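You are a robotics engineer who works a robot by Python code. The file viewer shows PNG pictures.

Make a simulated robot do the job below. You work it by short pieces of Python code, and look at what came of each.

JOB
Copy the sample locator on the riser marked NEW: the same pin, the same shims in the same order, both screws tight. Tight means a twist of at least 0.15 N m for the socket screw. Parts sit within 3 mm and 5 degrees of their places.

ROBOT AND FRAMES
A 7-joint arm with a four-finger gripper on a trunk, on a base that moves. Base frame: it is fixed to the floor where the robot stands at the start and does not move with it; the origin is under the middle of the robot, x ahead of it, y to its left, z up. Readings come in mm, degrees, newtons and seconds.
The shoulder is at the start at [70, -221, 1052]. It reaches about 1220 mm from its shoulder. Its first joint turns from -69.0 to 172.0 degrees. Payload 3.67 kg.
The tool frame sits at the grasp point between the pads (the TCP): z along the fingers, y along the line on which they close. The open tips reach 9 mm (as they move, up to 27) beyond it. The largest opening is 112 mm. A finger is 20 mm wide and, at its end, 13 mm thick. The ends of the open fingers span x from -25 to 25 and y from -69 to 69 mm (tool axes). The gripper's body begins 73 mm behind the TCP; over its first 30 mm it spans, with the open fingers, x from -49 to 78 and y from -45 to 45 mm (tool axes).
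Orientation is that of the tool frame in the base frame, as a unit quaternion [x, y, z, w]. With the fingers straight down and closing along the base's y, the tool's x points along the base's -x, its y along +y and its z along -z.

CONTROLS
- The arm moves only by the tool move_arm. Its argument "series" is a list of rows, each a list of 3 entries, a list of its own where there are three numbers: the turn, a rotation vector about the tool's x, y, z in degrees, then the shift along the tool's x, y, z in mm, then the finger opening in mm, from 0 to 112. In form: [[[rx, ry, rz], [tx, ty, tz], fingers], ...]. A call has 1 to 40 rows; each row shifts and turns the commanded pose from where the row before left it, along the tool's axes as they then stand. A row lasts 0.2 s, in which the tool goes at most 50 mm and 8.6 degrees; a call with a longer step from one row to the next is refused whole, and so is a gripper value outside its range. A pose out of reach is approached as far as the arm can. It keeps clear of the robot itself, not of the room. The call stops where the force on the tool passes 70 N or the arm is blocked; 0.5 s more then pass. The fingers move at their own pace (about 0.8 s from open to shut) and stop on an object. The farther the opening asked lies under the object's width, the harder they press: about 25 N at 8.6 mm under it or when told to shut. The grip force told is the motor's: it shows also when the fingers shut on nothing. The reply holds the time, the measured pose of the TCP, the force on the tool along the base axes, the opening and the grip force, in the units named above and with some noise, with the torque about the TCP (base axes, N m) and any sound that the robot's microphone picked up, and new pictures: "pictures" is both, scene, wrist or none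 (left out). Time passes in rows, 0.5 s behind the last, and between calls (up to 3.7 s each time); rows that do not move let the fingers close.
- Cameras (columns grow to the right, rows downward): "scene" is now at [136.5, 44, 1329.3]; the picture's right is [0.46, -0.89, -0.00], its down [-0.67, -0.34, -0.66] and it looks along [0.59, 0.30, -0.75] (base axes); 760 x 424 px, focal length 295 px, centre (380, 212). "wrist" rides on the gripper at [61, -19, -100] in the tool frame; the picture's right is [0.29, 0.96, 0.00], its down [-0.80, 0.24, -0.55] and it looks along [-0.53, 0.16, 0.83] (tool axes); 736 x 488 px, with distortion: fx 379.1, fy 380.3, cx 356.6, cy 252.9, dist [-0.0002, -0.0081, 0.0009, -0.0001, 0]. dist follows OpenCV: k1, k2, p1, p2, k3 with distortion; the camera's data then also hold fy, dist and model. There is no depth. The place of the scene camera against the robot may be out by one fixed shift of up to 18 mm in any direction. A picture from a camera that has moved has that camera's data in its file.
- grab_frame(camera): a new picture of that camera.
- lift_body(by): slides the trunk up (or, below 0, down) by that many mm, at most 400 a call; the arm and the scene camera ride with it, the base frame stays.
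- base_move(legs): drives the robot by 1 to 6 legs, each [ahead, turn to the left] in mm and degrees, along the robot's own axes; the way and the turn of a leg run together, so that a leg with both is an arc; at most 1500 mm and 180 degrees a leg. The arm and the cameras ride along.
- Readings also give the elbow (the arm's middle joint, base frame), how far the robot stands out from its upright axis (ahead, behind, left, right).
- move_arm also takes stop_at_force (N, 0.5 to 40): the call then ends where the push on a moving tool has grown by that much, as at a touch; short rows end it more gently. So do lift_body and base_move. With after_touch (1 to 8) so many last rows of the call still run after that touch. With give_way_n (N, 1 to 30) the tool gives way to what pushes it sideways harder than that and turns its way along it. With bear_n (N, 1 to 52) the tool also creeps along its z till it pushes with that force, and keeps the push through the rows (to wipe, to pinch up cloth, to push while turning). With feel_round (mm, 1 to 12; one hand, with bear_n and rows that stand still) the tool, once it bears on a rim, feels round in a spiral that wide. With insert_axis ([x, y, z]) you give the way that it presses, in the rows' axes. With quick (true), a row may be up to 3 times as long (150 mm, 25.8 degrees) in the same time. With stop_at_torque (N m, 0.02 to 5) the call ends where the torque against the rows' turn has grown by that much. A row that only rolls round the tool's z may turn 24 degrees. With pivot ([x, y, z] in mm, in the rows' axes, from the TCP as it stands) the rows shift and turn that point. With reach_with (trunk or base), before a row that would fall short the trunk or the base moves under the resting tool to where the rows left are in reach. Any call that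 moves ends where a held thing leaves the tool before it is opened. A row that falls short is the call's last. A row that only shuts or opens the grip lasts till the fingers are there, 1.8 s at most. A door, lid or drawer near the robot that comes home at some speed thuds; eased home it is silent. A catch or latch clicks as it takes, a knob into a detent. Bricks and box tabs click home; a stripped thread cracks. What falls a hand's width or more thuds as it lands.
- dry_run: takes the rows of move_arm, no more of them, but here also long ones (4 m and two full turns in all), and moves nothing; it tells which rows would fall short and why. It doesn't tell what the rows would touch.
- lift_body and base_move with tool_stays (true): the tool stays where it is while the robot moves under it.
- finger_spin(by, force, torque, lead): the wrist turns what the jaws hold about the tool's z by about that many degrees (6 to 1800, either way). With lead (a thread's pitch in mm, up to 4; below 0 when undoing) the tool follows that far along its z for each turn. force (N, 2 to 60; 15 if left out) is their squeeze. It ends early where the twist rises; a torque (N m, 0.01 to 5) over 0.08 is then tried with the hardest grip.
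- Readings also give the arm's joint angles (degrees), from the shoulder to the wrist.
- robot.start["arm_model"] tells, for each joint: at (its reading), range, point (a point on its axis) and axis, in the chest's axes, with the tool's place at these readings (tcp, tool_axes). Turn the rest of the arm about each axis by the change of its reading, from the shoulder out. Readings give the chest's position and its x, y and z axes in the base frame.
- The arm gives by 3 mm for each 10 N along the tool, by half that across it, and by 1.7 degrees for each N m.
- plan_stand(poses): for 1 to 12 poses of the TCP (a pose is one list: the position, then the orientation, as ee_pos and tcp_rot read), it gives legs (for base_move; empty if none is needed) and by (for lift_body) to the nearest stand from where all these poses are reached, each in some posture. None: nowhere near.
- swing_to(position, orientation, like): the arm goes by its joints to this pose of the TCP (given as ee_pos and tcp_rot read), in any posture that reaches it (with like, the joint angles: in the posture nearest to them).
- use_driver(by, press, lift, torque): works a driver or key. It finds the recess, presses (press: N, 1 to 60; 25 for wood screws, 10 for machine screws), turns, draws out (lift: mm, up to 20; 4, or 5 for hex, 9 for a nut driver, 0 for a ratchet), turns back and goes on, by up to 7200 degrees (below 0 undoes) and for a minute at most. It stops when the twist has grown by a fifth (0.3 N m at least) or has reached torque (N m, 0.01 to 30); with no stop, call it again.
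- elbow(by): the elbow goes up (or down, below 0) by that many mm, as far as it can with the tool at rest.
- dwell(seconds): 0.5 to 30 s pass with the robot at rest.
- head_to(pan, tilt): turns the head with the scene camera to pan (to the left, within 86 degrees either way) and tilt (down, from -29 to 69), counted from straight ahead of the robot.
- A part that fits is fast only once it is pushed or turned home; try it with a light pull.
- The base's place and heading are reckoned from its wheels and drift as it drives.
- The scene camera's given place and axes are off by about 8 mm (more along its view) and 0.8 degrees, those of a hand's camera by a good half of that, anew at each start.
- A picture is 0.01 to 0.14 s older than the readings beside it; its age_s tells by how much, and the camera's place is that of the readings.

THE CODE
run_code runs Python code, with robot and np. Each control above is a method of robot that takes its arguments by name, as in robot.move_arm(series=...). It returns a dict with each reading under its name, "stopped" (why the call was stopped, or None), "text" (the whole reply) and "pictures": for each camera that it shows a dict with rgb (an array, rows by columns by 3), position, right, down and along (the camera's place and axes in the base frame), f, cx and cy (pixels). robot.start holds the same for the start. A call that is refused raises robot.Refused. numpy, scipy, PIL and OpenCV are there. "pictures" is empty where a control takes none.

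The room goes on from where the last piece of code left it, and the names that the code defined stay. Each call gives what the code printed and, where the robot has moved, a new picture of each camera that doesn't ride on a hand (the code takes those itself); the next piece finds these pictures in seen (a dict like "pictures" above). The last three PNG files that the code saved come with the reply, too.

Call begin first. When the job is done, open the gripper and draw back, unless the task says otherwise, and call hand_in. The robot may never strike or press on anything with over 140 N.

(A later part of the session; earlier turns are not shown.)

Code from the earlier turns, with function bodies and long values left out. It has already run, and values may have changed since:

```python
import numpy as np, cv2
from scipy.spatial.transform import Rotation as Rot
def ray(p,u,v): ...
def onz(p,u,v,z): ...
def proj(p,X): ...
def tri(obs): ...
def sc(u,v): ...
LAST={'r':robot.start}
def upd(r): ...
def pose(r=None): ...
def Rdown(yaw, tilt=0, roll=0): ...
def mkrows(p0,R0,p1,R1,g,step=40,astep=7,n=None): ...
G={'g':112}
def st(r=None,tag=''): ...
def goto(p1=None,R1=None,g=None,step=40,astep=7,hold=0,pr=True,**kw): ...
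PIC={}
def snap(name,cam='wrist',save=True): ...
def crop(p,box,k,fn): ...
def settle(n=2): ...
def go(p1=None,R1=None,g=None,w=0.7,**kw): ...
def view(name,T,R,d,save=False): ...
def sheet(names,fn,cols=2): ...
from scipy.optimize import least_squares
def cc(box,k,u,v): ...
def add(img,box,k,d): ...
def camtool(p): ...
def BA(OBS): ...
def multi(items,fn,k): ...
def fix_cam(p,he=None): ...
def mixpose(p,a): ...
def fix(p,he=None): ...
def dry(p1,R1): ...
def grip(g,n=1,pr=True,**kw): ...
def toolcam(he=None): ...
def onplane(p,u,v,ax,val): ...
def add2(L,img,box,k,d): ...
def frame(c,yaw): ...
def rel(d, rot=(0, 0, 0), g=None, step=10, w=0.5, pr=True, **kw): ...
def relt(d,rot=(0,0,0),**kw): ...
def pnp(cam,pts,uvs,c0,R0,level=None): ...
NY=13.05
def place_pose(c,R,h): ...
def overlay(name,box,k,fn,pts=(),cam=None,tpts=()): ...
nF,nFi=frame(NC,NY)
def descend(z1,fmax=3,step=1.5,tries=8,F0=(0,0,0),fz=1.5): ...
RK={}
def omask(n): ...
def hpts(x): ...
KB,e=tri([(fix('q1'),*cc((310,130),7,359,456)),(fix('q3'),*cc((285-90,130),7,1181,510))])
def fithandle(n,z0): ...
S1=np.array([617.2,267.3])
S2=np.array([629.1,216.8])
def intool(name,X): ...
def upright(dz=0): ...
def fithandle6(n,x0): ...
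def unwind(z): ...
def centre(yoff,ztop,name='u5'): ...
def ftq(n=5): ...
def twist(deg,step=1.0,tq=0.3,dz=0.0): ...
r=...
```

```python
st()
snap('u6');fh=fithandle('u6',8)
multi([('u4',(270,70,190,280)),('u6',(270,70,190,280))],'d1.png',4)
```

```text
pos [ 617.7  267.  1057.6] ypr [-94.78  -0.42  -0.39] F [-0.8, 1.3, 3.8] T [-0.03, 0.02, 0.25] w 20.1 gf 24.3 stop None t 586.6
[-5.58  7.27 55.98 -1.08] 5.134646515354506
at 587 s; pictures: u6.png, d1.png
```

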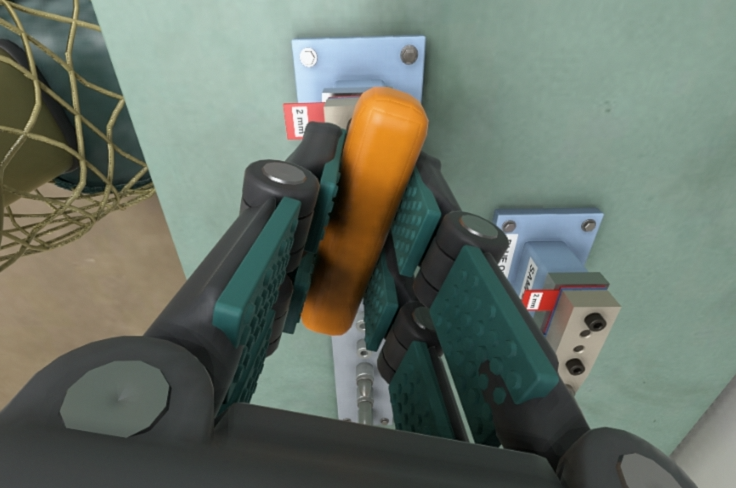

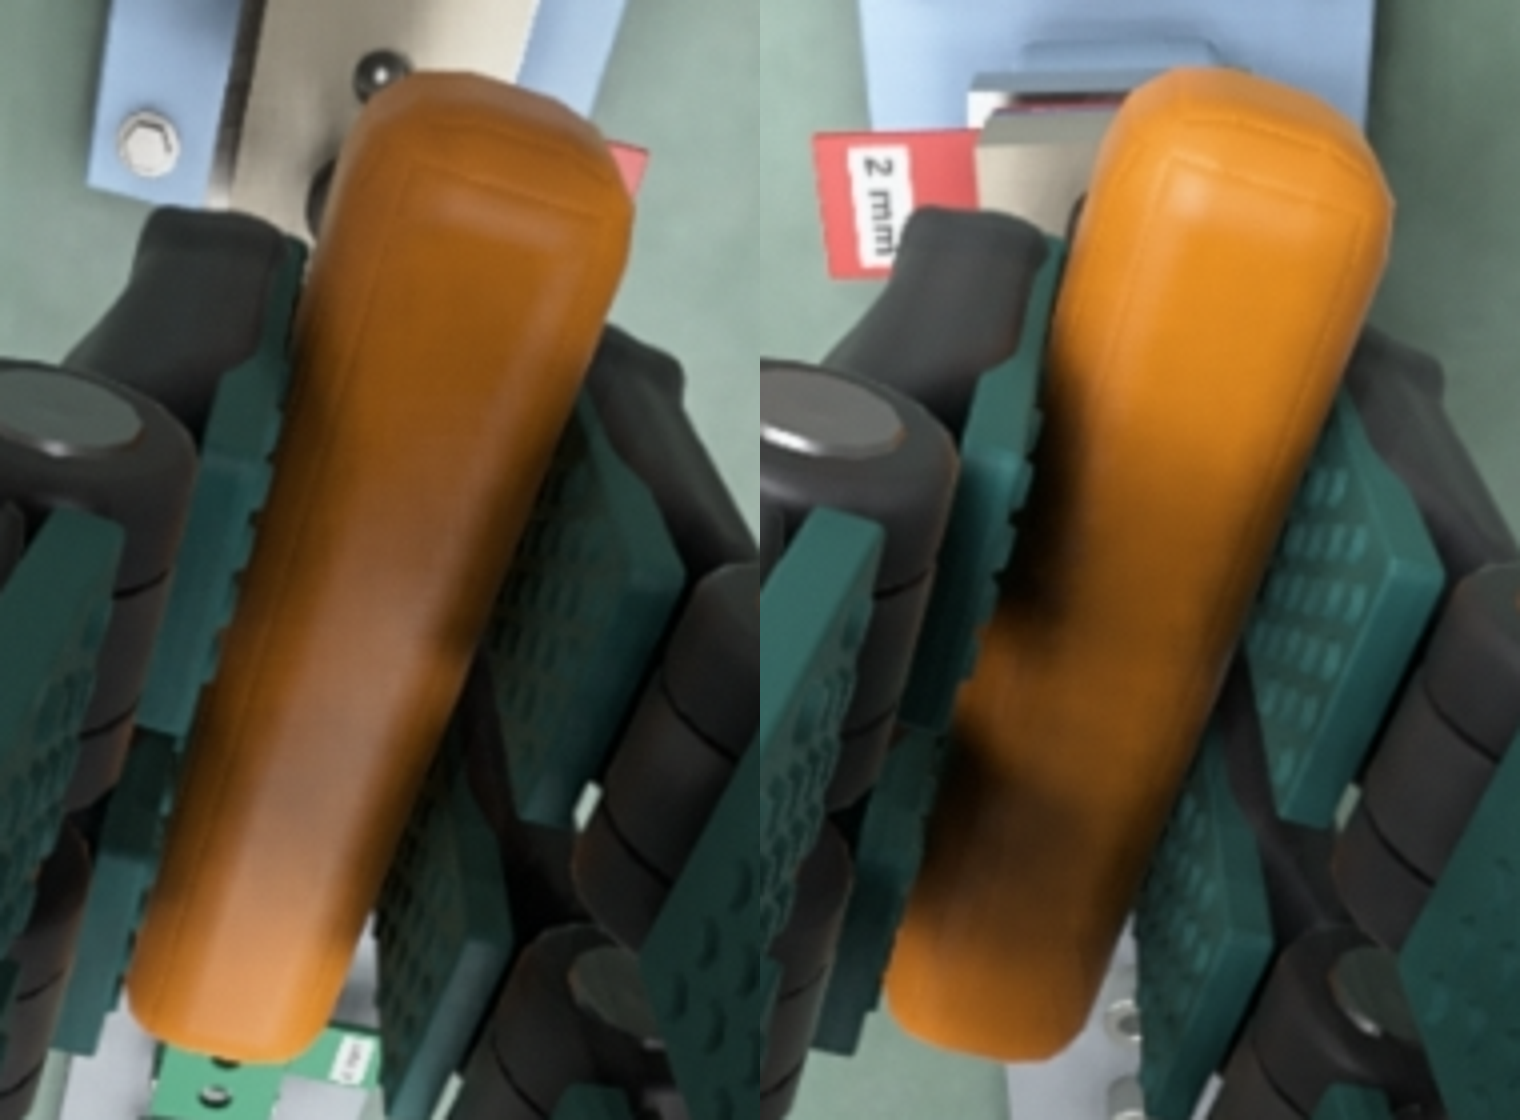

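```python
for i in range(3):
    r=twist(4,1.0,0.3); tz=r['ft_torque'][2]; F,T=ftq(3)
    if r['stopped'] or tz>0.5: break
```

```text
stopped: None T [-0.01, 0.02, 0.44]
pos [ 617.7  267.  1057.6] yaw -98.60 F [-0.64  1.33  4.23] T [0.017, -0.02, 0.277]
stopped: None T [-0.07, -0.01, 0.47]
pos [ 617.5  267.2 1057.6] yaw -102.50 F [-0.4   0.69  3.72] T [-0.017, 0.003, 0.33]
stopped: None T [-0.07, -0.04, 0.46]
pos [ 616.9  267.2 1055.5] yaw -106.42 F [-0.38  0.78  3.88] T [-0.037, 0.017, 0.347]
at 596 s; pictures: scene
```

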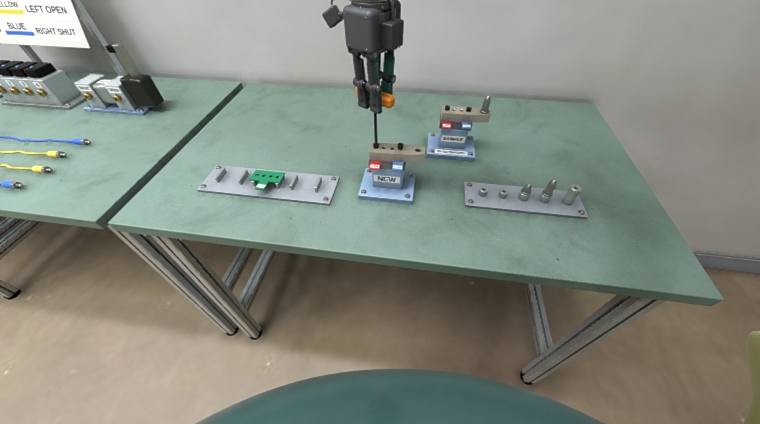

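```python
r=twist(-0.8,0.4,0.3);ftq(2)
r=rel([0,0,12],step=1.5,stop_at_force=8)
unwind(1080)
go([*S2,1080],Rdown(13),step=10)
go([*S2,1073],Rdown(13),step=3)
centre(-26,947.5)
snap('u3s','scene',save=False);crop('u3s',(340,90,440,190),9,'d1.png')
overlay('u5',(280,40,520,200),6,'d2.png',[nF(v) for v in [(0,26,33),(0,-26,38),(0,-64,25),(-18,38,25),(-13.2,-78.5,25),(-46,35,2),(-46,-35,5)]],tpts=[(0.5,-0.5,119)])
```

```text
stopped: None T [0.12, 0.0, 0.14]
pos [ 617.   267.1 1055.5] yaw -106.17 F [-0.3   0.96  3.85] T [0.0, -0.02, 0.155]
STOP pos [ 617.3  266.8 1055.4] ypr [-105.69   -0.32   -0.53] F [-0.8, -0.1, -5.9] T [0.04, 0.07, 0.19] w 20.1 gf 24.8 stop stopped in row 5: the force on the tool changed by as much as was asked; the commanded pose now lies on the row's line, as far along as the tool got t 598.5
 pos [ 617.5  266.2 1056.1] ypr [-105.69   -0.76   -0.14] F [-1.4, 0.9, -2.6] T [0.01, -0.01, 0.25] w 20.1 gf 24.6 stop None t 599.1
   meanF [-1.04, -0.01, -3.13]
 pos [ 618.8  267.8 1072.6] ypr [-105.94   -0.87   -0.37] F [-1.3, -0.8, -25.4] T [0.0, 0.02, 0.15] w 20.1 gf 24.9 stop None t 601.2
 pos [ 617.7  266.8 1080.6] ypr [-70.37   0.33   0.47] F [0.4, 0.5, -0.4] T [0.0, 0.01, 0.01] w 20.1 gf 25.2 stop None t 603.3
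 pos [ 619.   266.5 1079.9] ypr [12.97  0.24 -0.09] F [0.2, -0.8, -0.5] T [-0.04, 0.02, -0.02] w 20.1 gf 24.9 stop None t 606.6
[117.7, 27.7, 83.3, 100.8, 115.4, 92.1, -98.8]
 pos [ 628.5  218.8 1080.4] ypr [12.97  0.01  0.92] F [-1.1, 4.9, 0.2] T [0.54, 0.15, -0.03] w 20.5 gf 24.7 stop None t 608.9
 pos [ 628.8  216.4 1073.2] ypr [13.1   0.06  0.47] F [-1.0, 4.6, 1.5] T [0.67, 0.16, 0.0] w 20.7 gf 25.3 stop None t 610.4
screw in tool [ -1.53   0.33 126.41]
at 610 s; pictures: scene, d1.png, d2.png
```

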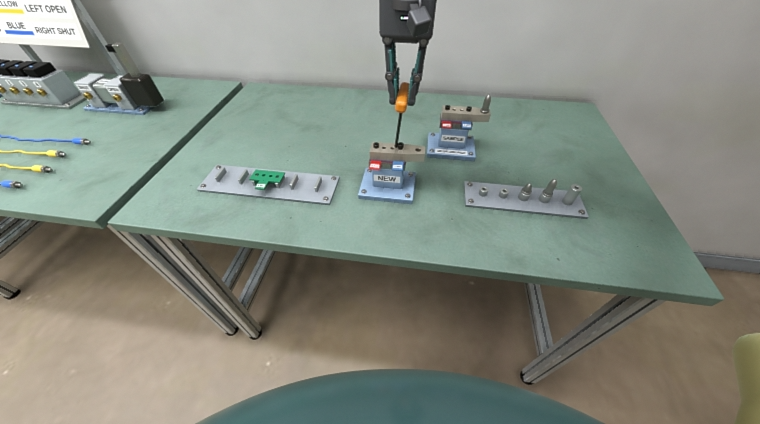

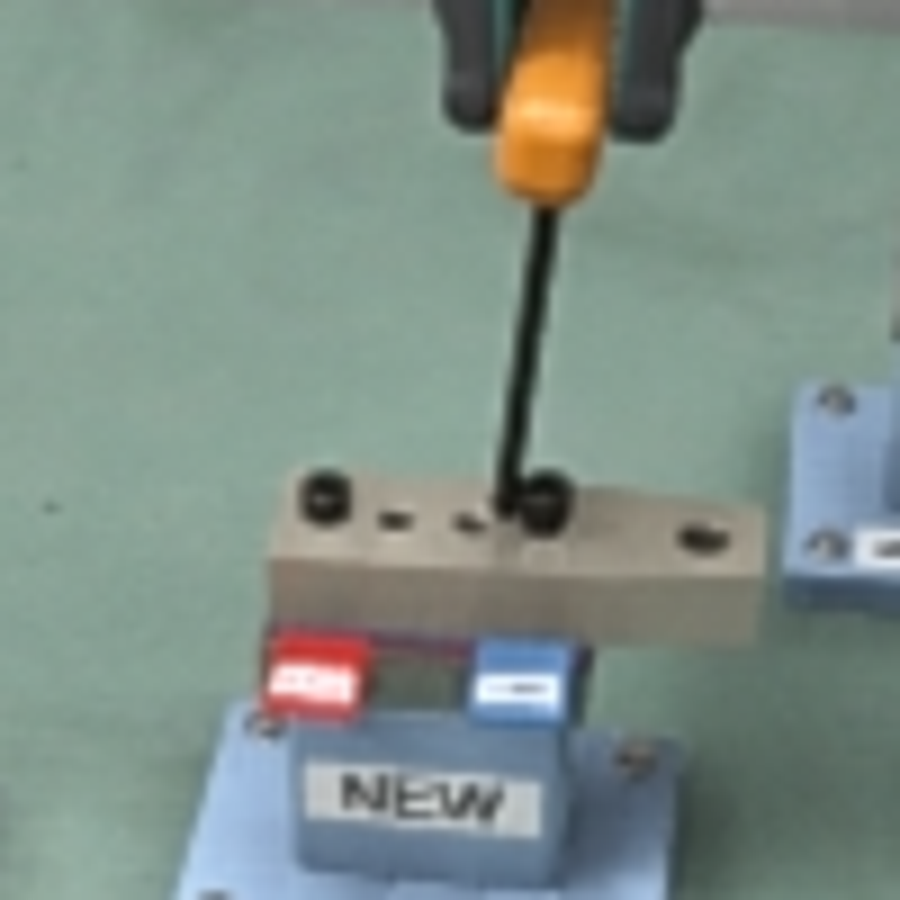

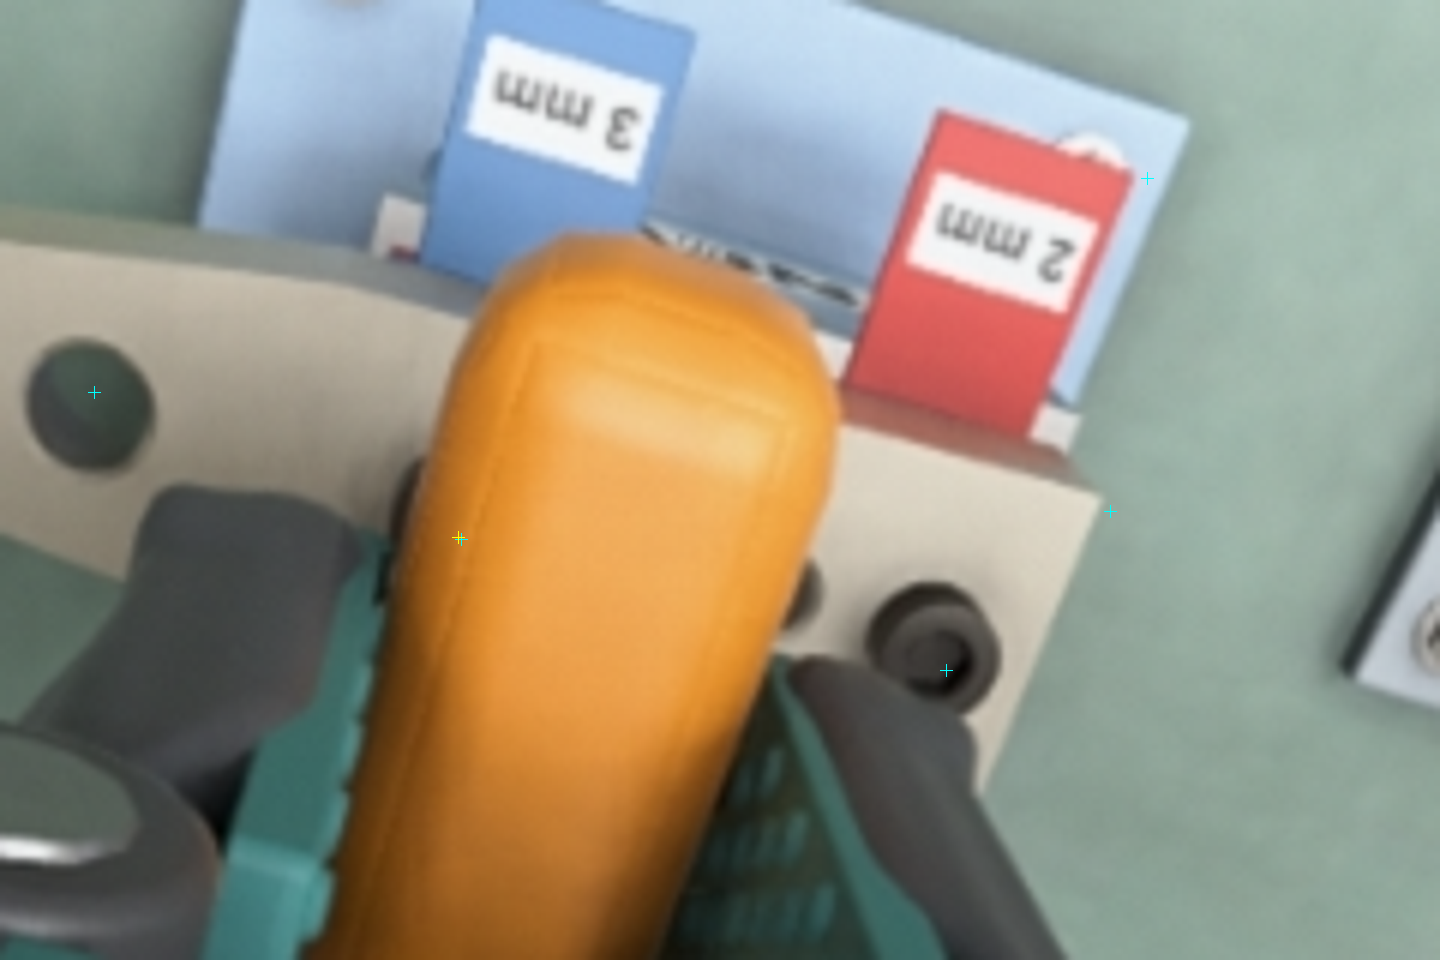

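```python
ey=np.array([-np.sin(np.radians(NY)),np.cos(np.radians(NY)),0])
for i in range(4):
    rel(ey*2.5+[0,0,0.5],step=1.5)
    if LAST['r']['mean force'][1]<0.6: break
snap('u7');snap('u3s','scene',save=False);crop('u3s',(340,70,440,170),9,'d1.png')
```

```text
pos [ 627.3  218.4 1073.2] ypr [12.97 -0.01 -0.92] F [-0.8, 1.5, -0.1] T [0.25, 0.09, 0.0] w 20.7 gf 24.8 stop None t 611.7
   meanF [-0.83, 1.97, -0.03]
 pos [ 627.7  220.9 1073.5] ypr [12.97 -0.01 -0.92] F [-0.9, 0.2, -1.2] T [0.1, 0.04, 0.03] w 20.7 gf 25.3 stop None t 612.8
   meanF [-0.4, 0.63, -0.97]
 pos [ 627.7  222.6 1073.5] ypr [12.97 -0.11 -1.05] F [-0.1, 1.0, -0.6] T [0.08, 0.02, -0.02] w 20.3 gf 25.0 stop None t 614.3
   meanF [-0.18, 0.38, -0.69]
at 614 s; pictures: scene, u7.png, d1.png
```

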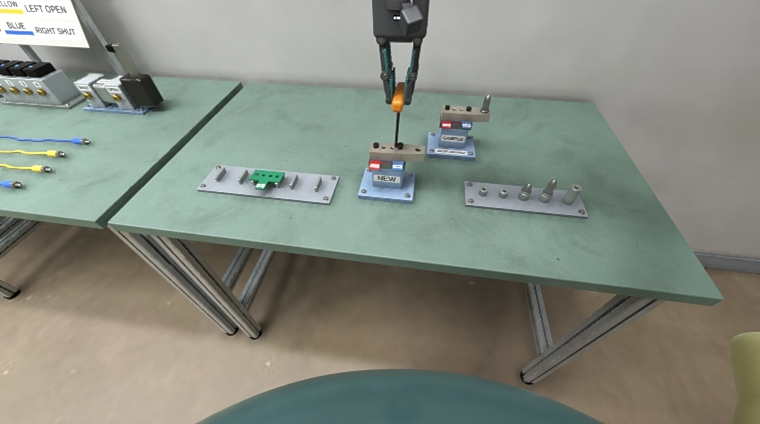

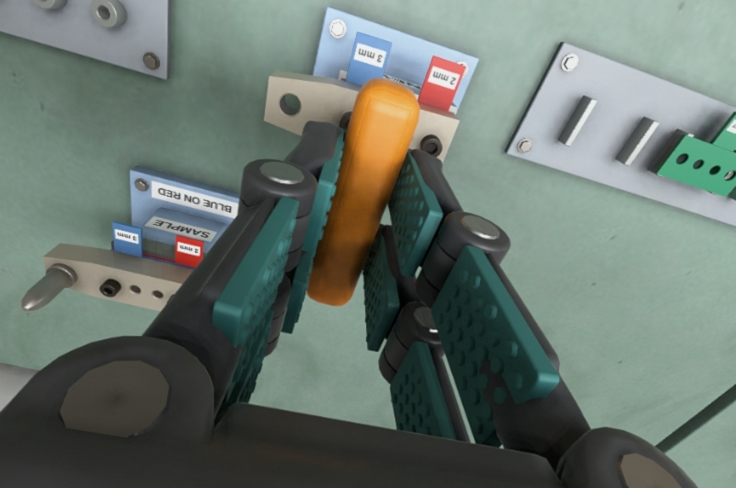

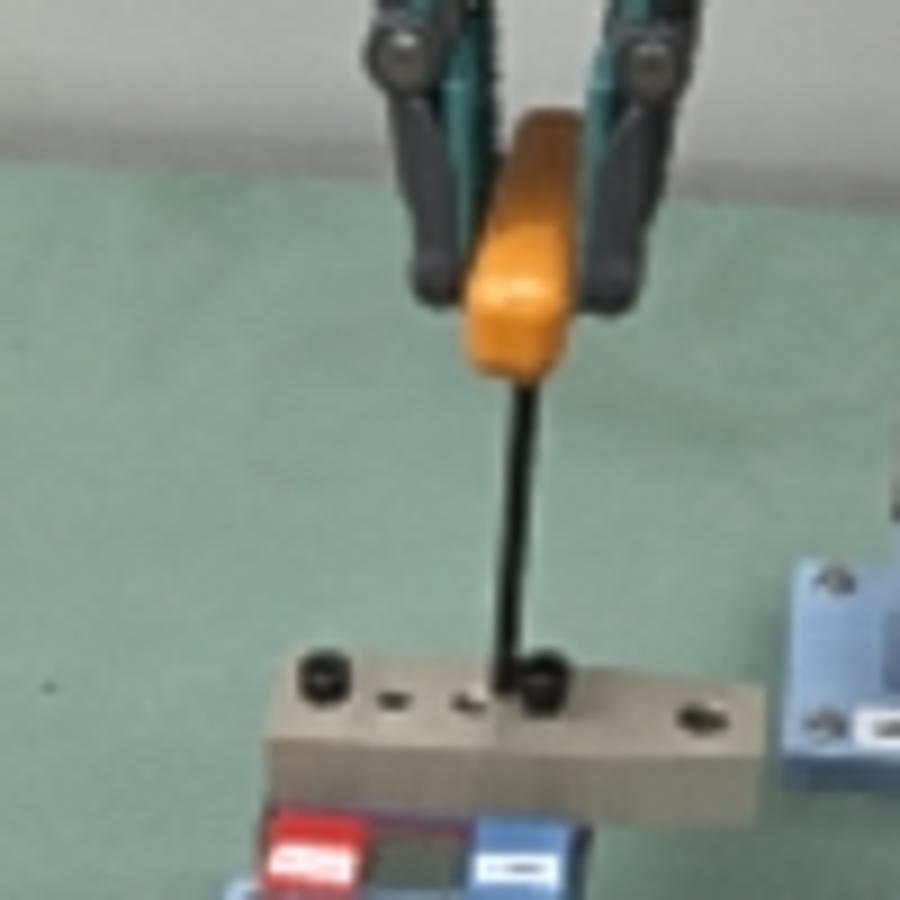

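```python
rel(ey*2.5+[0,0,1],step=1.5)
r=rel([0,0,40],step=4,stop_at_force=4)
assert not r['stopped']
PC=np.array([400,100,1170.])
go([560,200,1160],Rdown(13),step=20)
go(PC,Rdown(20),step=20)
for i,y in enumerate((20,-70,-160,-250)):
    go(PC,Rdown(y),astep=8); snap('tt%d'%i,'scene',save=False)
multi([('tt%d'%i,(380,100,100,140)) for i in range(4)],'d1.png',5)
multi([('t%d'%i,(430,100,100,140)) for i in range(4)],'d2.png',5)
```

```text
pos [ 625.9  225.9 1074.8] ypr [12.97 -0.21 -1.18] F [0.2, 0.6, -0.3] T [0.01, 0.0, 0.0] w 20.3 gf 24.7 stop None t 615.5
   meanF [-0.13, -0.56, -0.47]
 pos [ 624.8  224.7 1115.7] ypr [12.97 -0.21 -1.18] F [-0.6, -0.2, -0.7] T [0.03, -0.02, 0.01] w 20.3 gf 24.5 stop None t 618.4
   meanF [-0.68, -0.12, -0.31]
 pos [ 562.3  200.7 1160. ] ypr [13.44  0.01 -0.11] F [0.5, 0.0, -1.3] T [-0.02, 0.02, -0.01] w 20.3 gf 25.0 stop None t 620.6
 pos [ 399.3  100.9 1169.3] ypr [19.7  -0.04  0.23] F [-0.3, 0.2, -0.1] T [0.06, 0.0, -0.02] w 20.3 gf 24.8 stop None t 623.7
 pos [ 400.    98.9 1170.3] ypr [20.15 -0.15  0.21] F [0.1, -0.1, -0.2] T [0.03, -0.03, 0.01] w 20.3 gf 24.5 stop None t 624.9
 pos [ 400.2  100.2 1170.8] ypr [-69.8   -0.04  -0.25] F [-0.1, -0.5, -1.1] T [0.02, 0.03, -0.04] w 20.3 gf 24.2 stop None t 628.4
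 pos [ 399.6  101.  1168.8] ypr [-160.08   -0.02    0.11] F [0.6, -0.5, -0.3] T [0.02, 0.04, 0.0] w 20.3 gf 24.5 stop None t 631.9
 pos [ 400.    98.8 1170.7] ypr [109.95   0.28  -0.2 ] F [-0.5, 0.1, -1.3] T [0.0, 0.02, 0.01] w 20.3 gf 25.0 stop None t 635.4
at 635 s; pictures: scene, d1.png, d2.png
```

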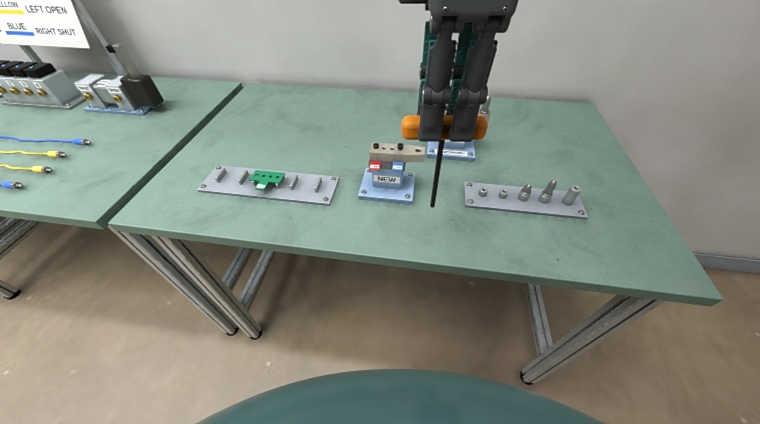

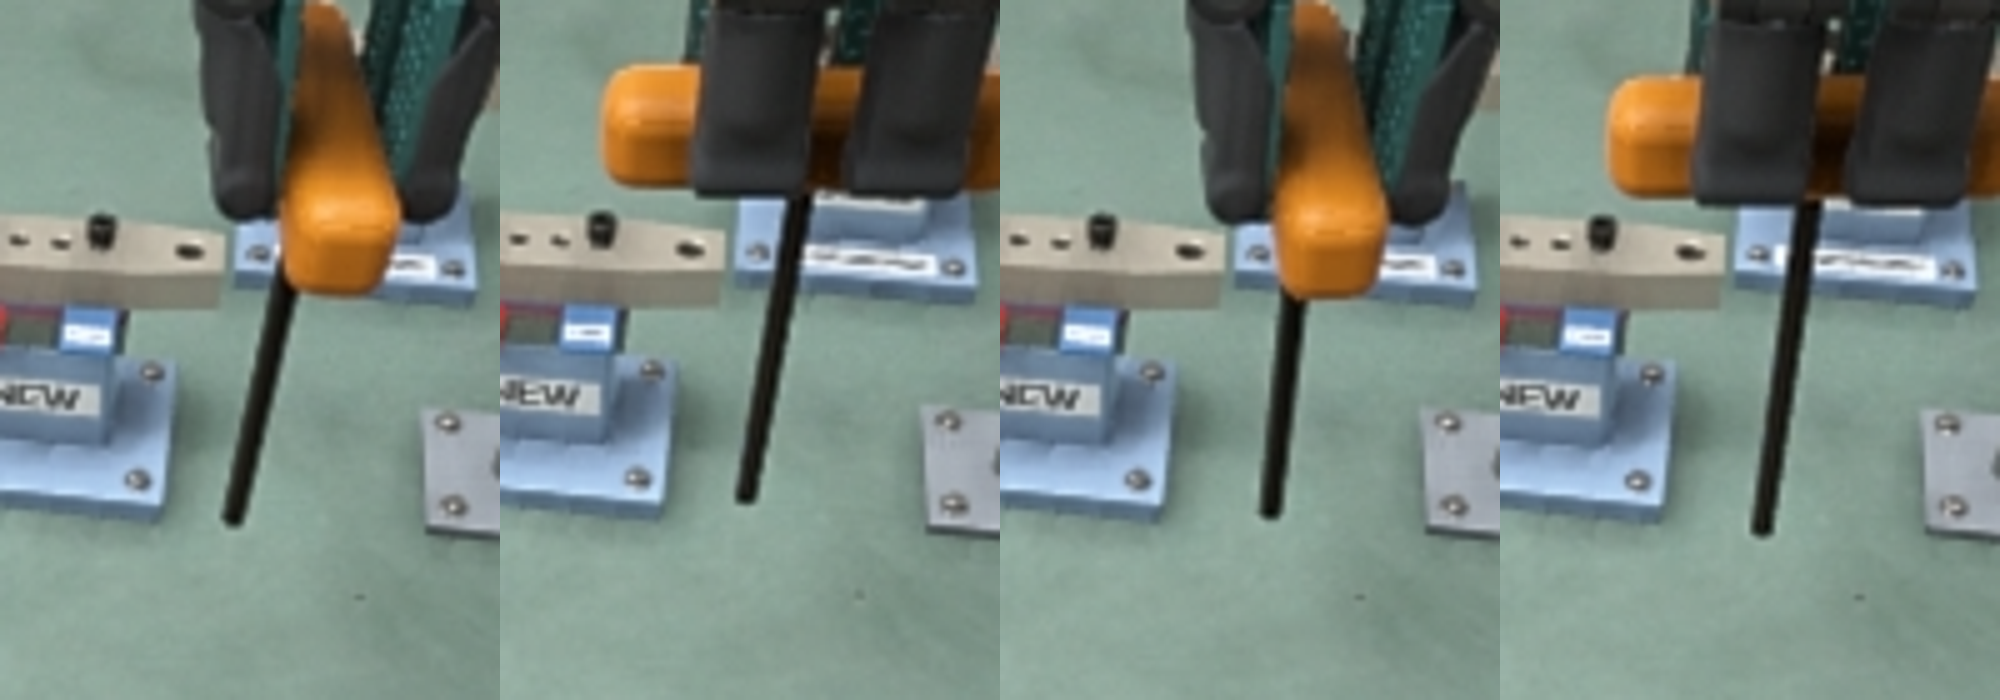

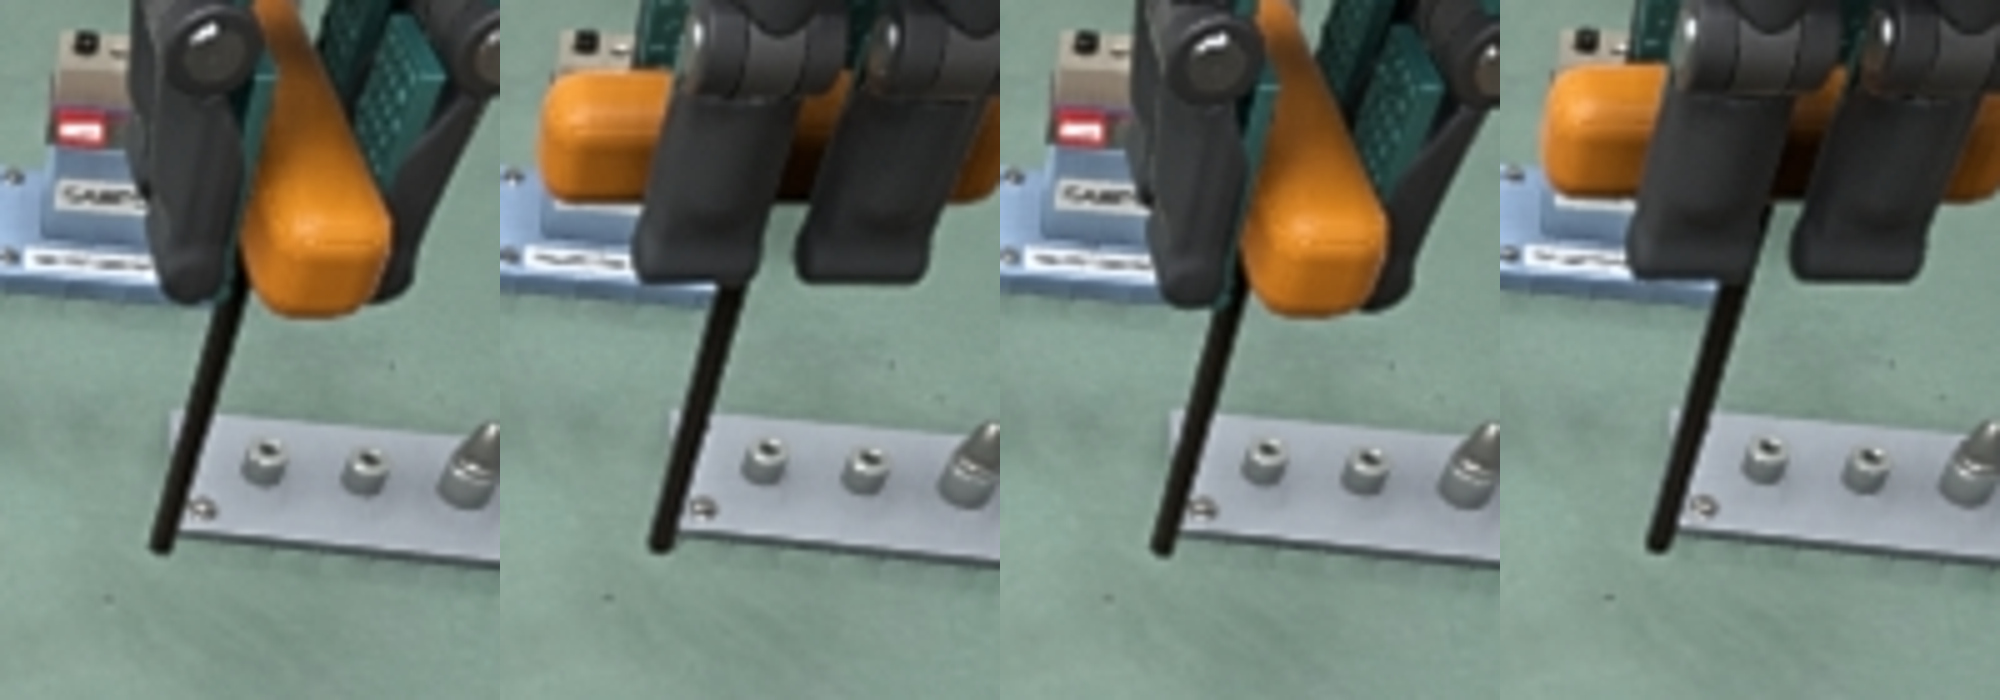

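```python
new=[(234,518),(746,497),(1271,512),(1763,529)];old=[(161,546),(661,546),(1162,549),(1659,546)]
def f(x):
    e=[]
    for i in range(4):
        for nm,uv,bx,t in (('tt%d'%i,new[i],380,x[0:3]),('t%d'%i,old[i],430,np.r_[x[3:5],118])):
            c=PIC[nm];p,R=c['ee'];e+=list(proj(c,p+R.apply(t)+x[5:8])[0]-cc((bx-100*i,100),5,*uv))
    return np.r_[e,x[5:8]/15]
s_=least_squares(f,[0,0,135,0,0,0,0,0]);print(s_.x,np.sqrt(np.mean(s_.fun**2)))
TIP=s_.x[:3]
go(PC,Rdown(-160),astep=8);go(PC,Rdown(-70),astep=8);go(PC,Rdown(13),astep=8)
snap('u8');fh=fithandle('u8',24)
```

```text
[  1.27   5.44 132.98  -0.71   0.17   7.68  -4.34  16.81] 0.49635689827052276
 pos [ 401.2  100.4 1169.4] ypr [-160.66   -0.28   -0.4 ] F [0.0, -0.2, -0.2] T [0.0, 0.03, 0.0] w 20.3 gf 24.6 stop None t 639.0
 pos [ 398.4   98.2 1168.8] ypr [-69.8   -0.28   0.2 ] F [-0.6, 0.9, -0.8] T [0.03, 0.0, 0.02] w 20.3 gf 24.6 stop None t 642.8
 pos [ 401.8  101.5 1171.1] ypr [13.33  0.07  0.35] F [0.8, 0.2, -1.4] T [0.03, -0.01, -0.01] w 20.3 gf 24.8 stop None t 646.1
[-5.56  7.57 78.34 -2.23] 4.20593312267192
at 646 s; pictures: scene, u8.png
```

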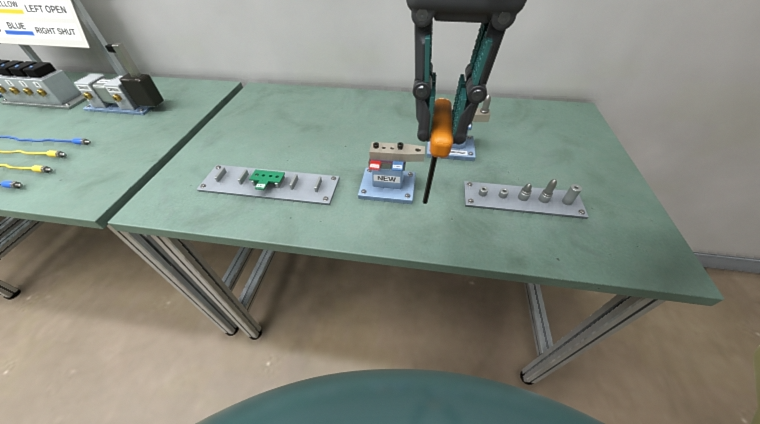

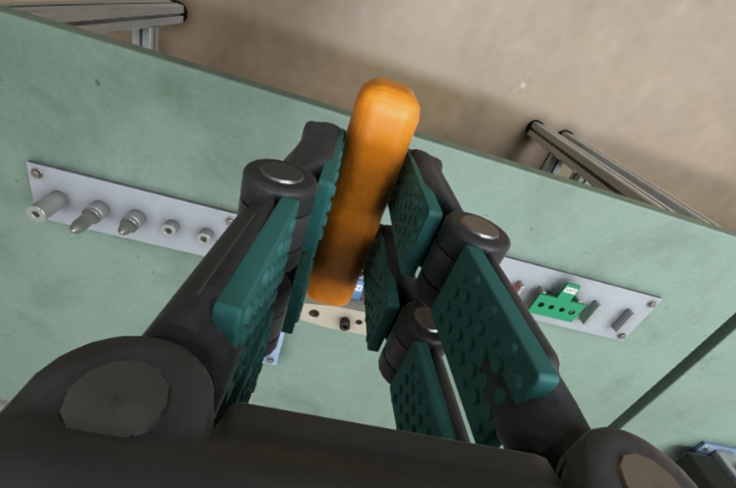

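```python
TIP=np.array([1.2,5.4,134]);ax=TIP-[0.5,0,24];ax/=np.linalg.norm(ax)
v=np.cross(ax,[0,0,1]);Rc_=Rot.from_rotvec(v/np.linalg.norm(v)*np.arcsin(np.linalg.norm(v)))
RKT=Rdown(13.2)*Rc_.inv();print(RKT.apply(ax))
p=KB+[0,0,8]-RKT.apply(TIP);print(p)
go([p[0],p[1],1120],RKT,step=25)
go(p+[0,0,15],RKT,step=15)
go(p,RKT,step=4)
snap('u9');snap('u9s','scene',save=False);crop('u9s',(530,130,630,230),9,'d1.png')
print(intool('u9',KB))
```

```text
[-0.03  0.09 -1.  ]
[ 720.43 -165.08 1014.66]
 pos [ 718.2 -165.7 1119.1] ypr [13.45  0.4   2.47] F [0.7, -0.4, 0.2] T [0.02, -0.03, -0.02] w 20.3 gf 25.2 stop None t 650.7
 pos [ 721.5 -165.3 1031.4] ypr [13.    0.47  2.94] F [-0.1, 0.0, -0.5] T [0.02, 0.02, -0.01] w 20.3 gf 24.8 stop None t 653.1
 pos [ 720.6 -163.6 1012. ] ypr [13.    0.47  2.94] F [-0.1, 0.3, -0.5] T [0.03, 0.01, -0.02] w 20.3 gf 24.5 stop None t 655.2
[  1.26   3.94 140.47]
at 655 s; pictures: scene, u9.png, d1.png
```

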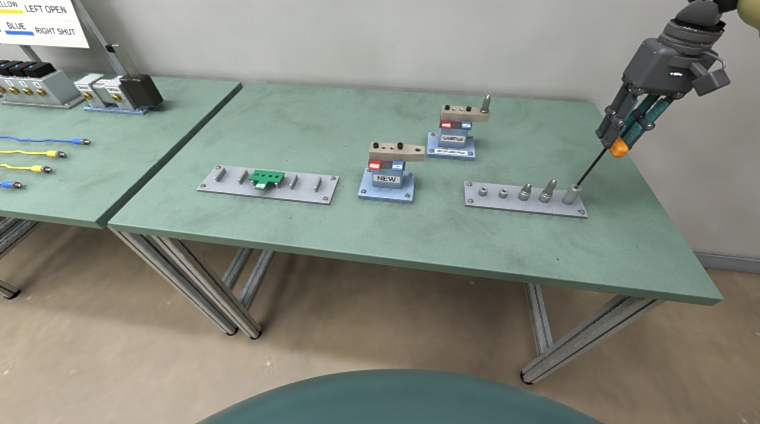

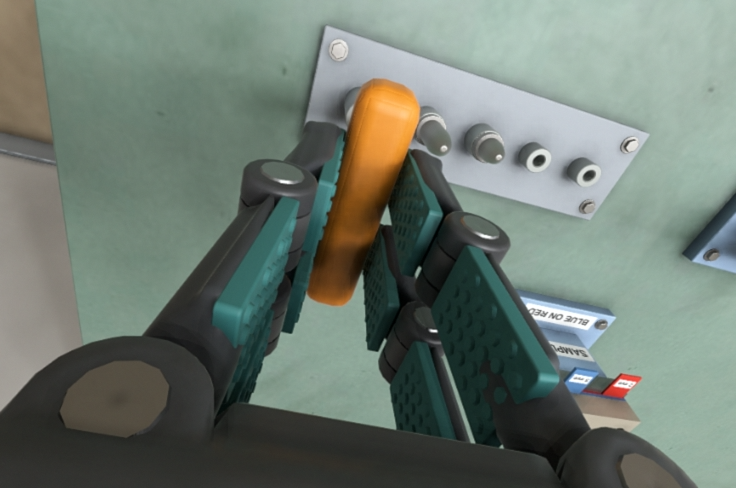

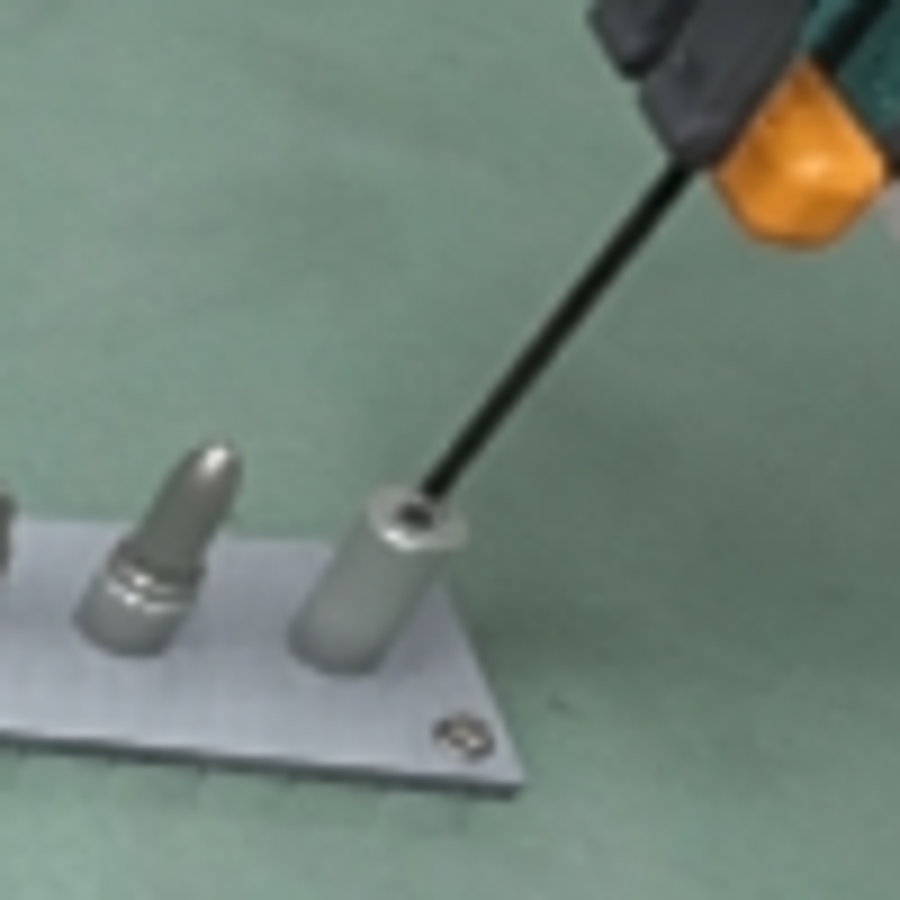

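```python
RKT=Rdown(13.2)*Rc_;print(RKT.apply(ax))
p=KB+[0,0,8]-RKT.apply(TIP);print(p)
go(p+[0,0,3],RKT,step=4,astep=1.5)
go(p,RKT,step=2)
snap('u9',save=False);snap('u9s','scene',save=False);crop('u9s',(530,130,630,230),9,'d1.png')
print(intool('u9',KB), pose()[0]+pose()[1].apply(TIP))
overlay('u9',(290,0,670,240),4,'d2.png',[RK['bush1'],RK['bush2'],RK['shortTip'],RK['longTip'],RK['plateBL']])
```

```text
[ 0. -0. -1.]
[ 715.77 -152.68 1015.2 ]
 pos [ 715.8 -154.3 1018.9] ypr [13.34 -0.48 -2.82] F [-0.4, 0.0, 0.2] T [-0.03, 0.01, 0.0] w 20.3 gf 24.2 stop None t 656.9
 pos [ 716.2 -151.5 1015.9] ypr [13.34 -0.48 -2.82] F [0.1, -0.6, -1.5] T [0.03, 0.02, -0.02] w 20.3 gf 24.4 stop None t 658.6
[  0.97   5.4  142.63] [ 716.4  -152.7   881.79]
at 659 s; pictures: scene, d1.png, d2.png
```

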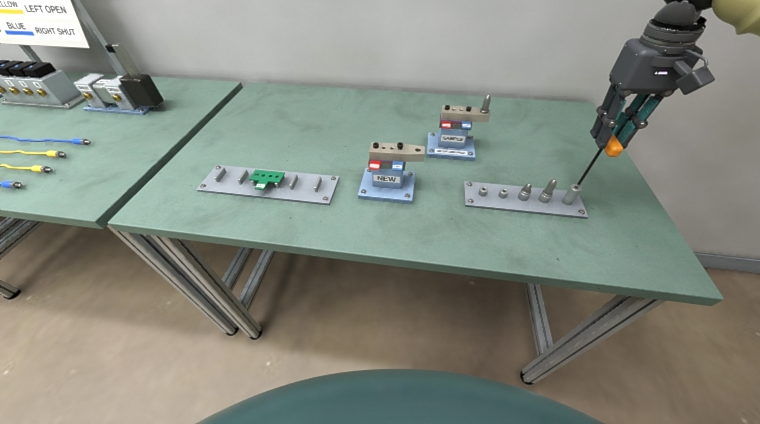

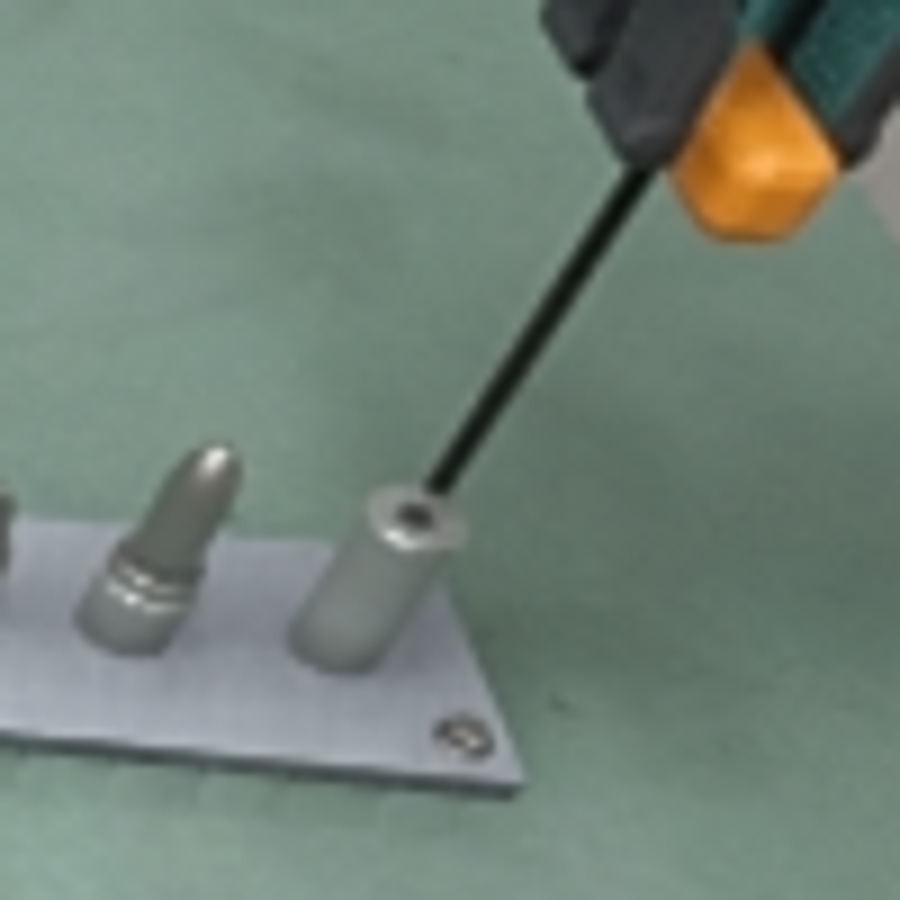

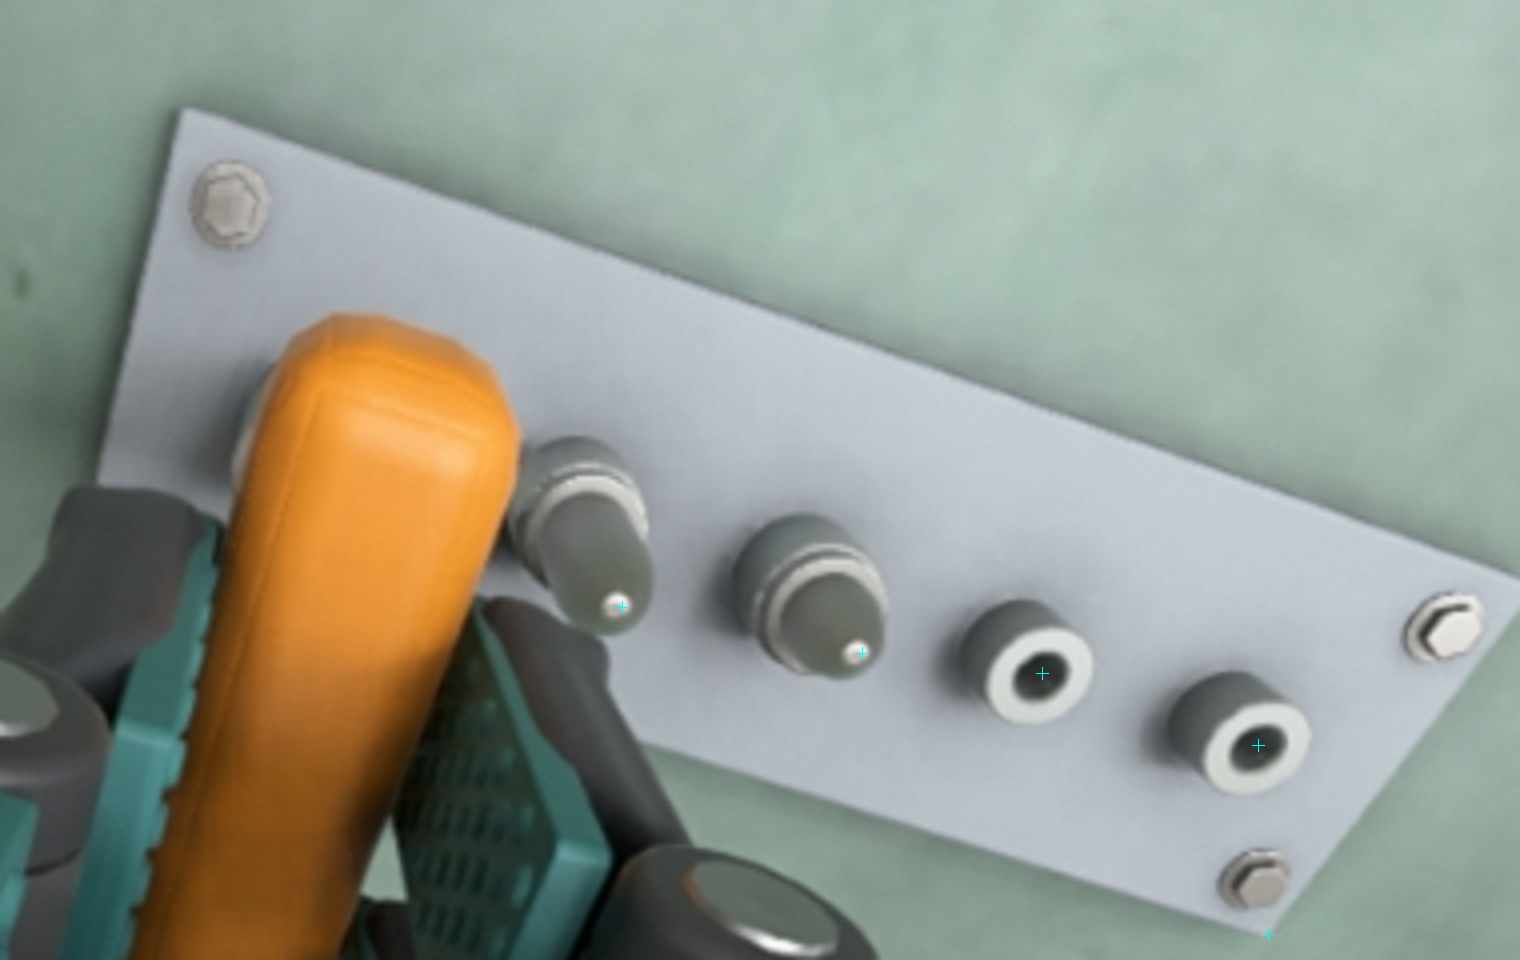

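```python
relt([0,-0.4,0])
r=rel([0,0,-18],step=1.5,stop_at_force=3)
snap('u9s','scene',save=False);crop('u9s',(530,130,630,230),9,'d1.png')
```

```text
pos [ 716.2 -151.5 1015.9] ypr [13.34 -0.48 -2.82] F [-0.4, 0.8, 0.1] T [0.0, -0.01, -0.01] w 20.3 gf 24.9 stop None t 659.4
   meanF [0.09, -0.08, -0.98]
 pos [ 715.1 -151.8  997.3] ypr [13.34 -0.48 -2.82] F [0.0, 0.6, -0.3] T [-0.01, -0.02, 0.01] w 20.3 gf 24.9 stop None t 662.7
   meanF [0.21, 0.04, -0.48]
at 663 s; pictures: scene, d1.png
```

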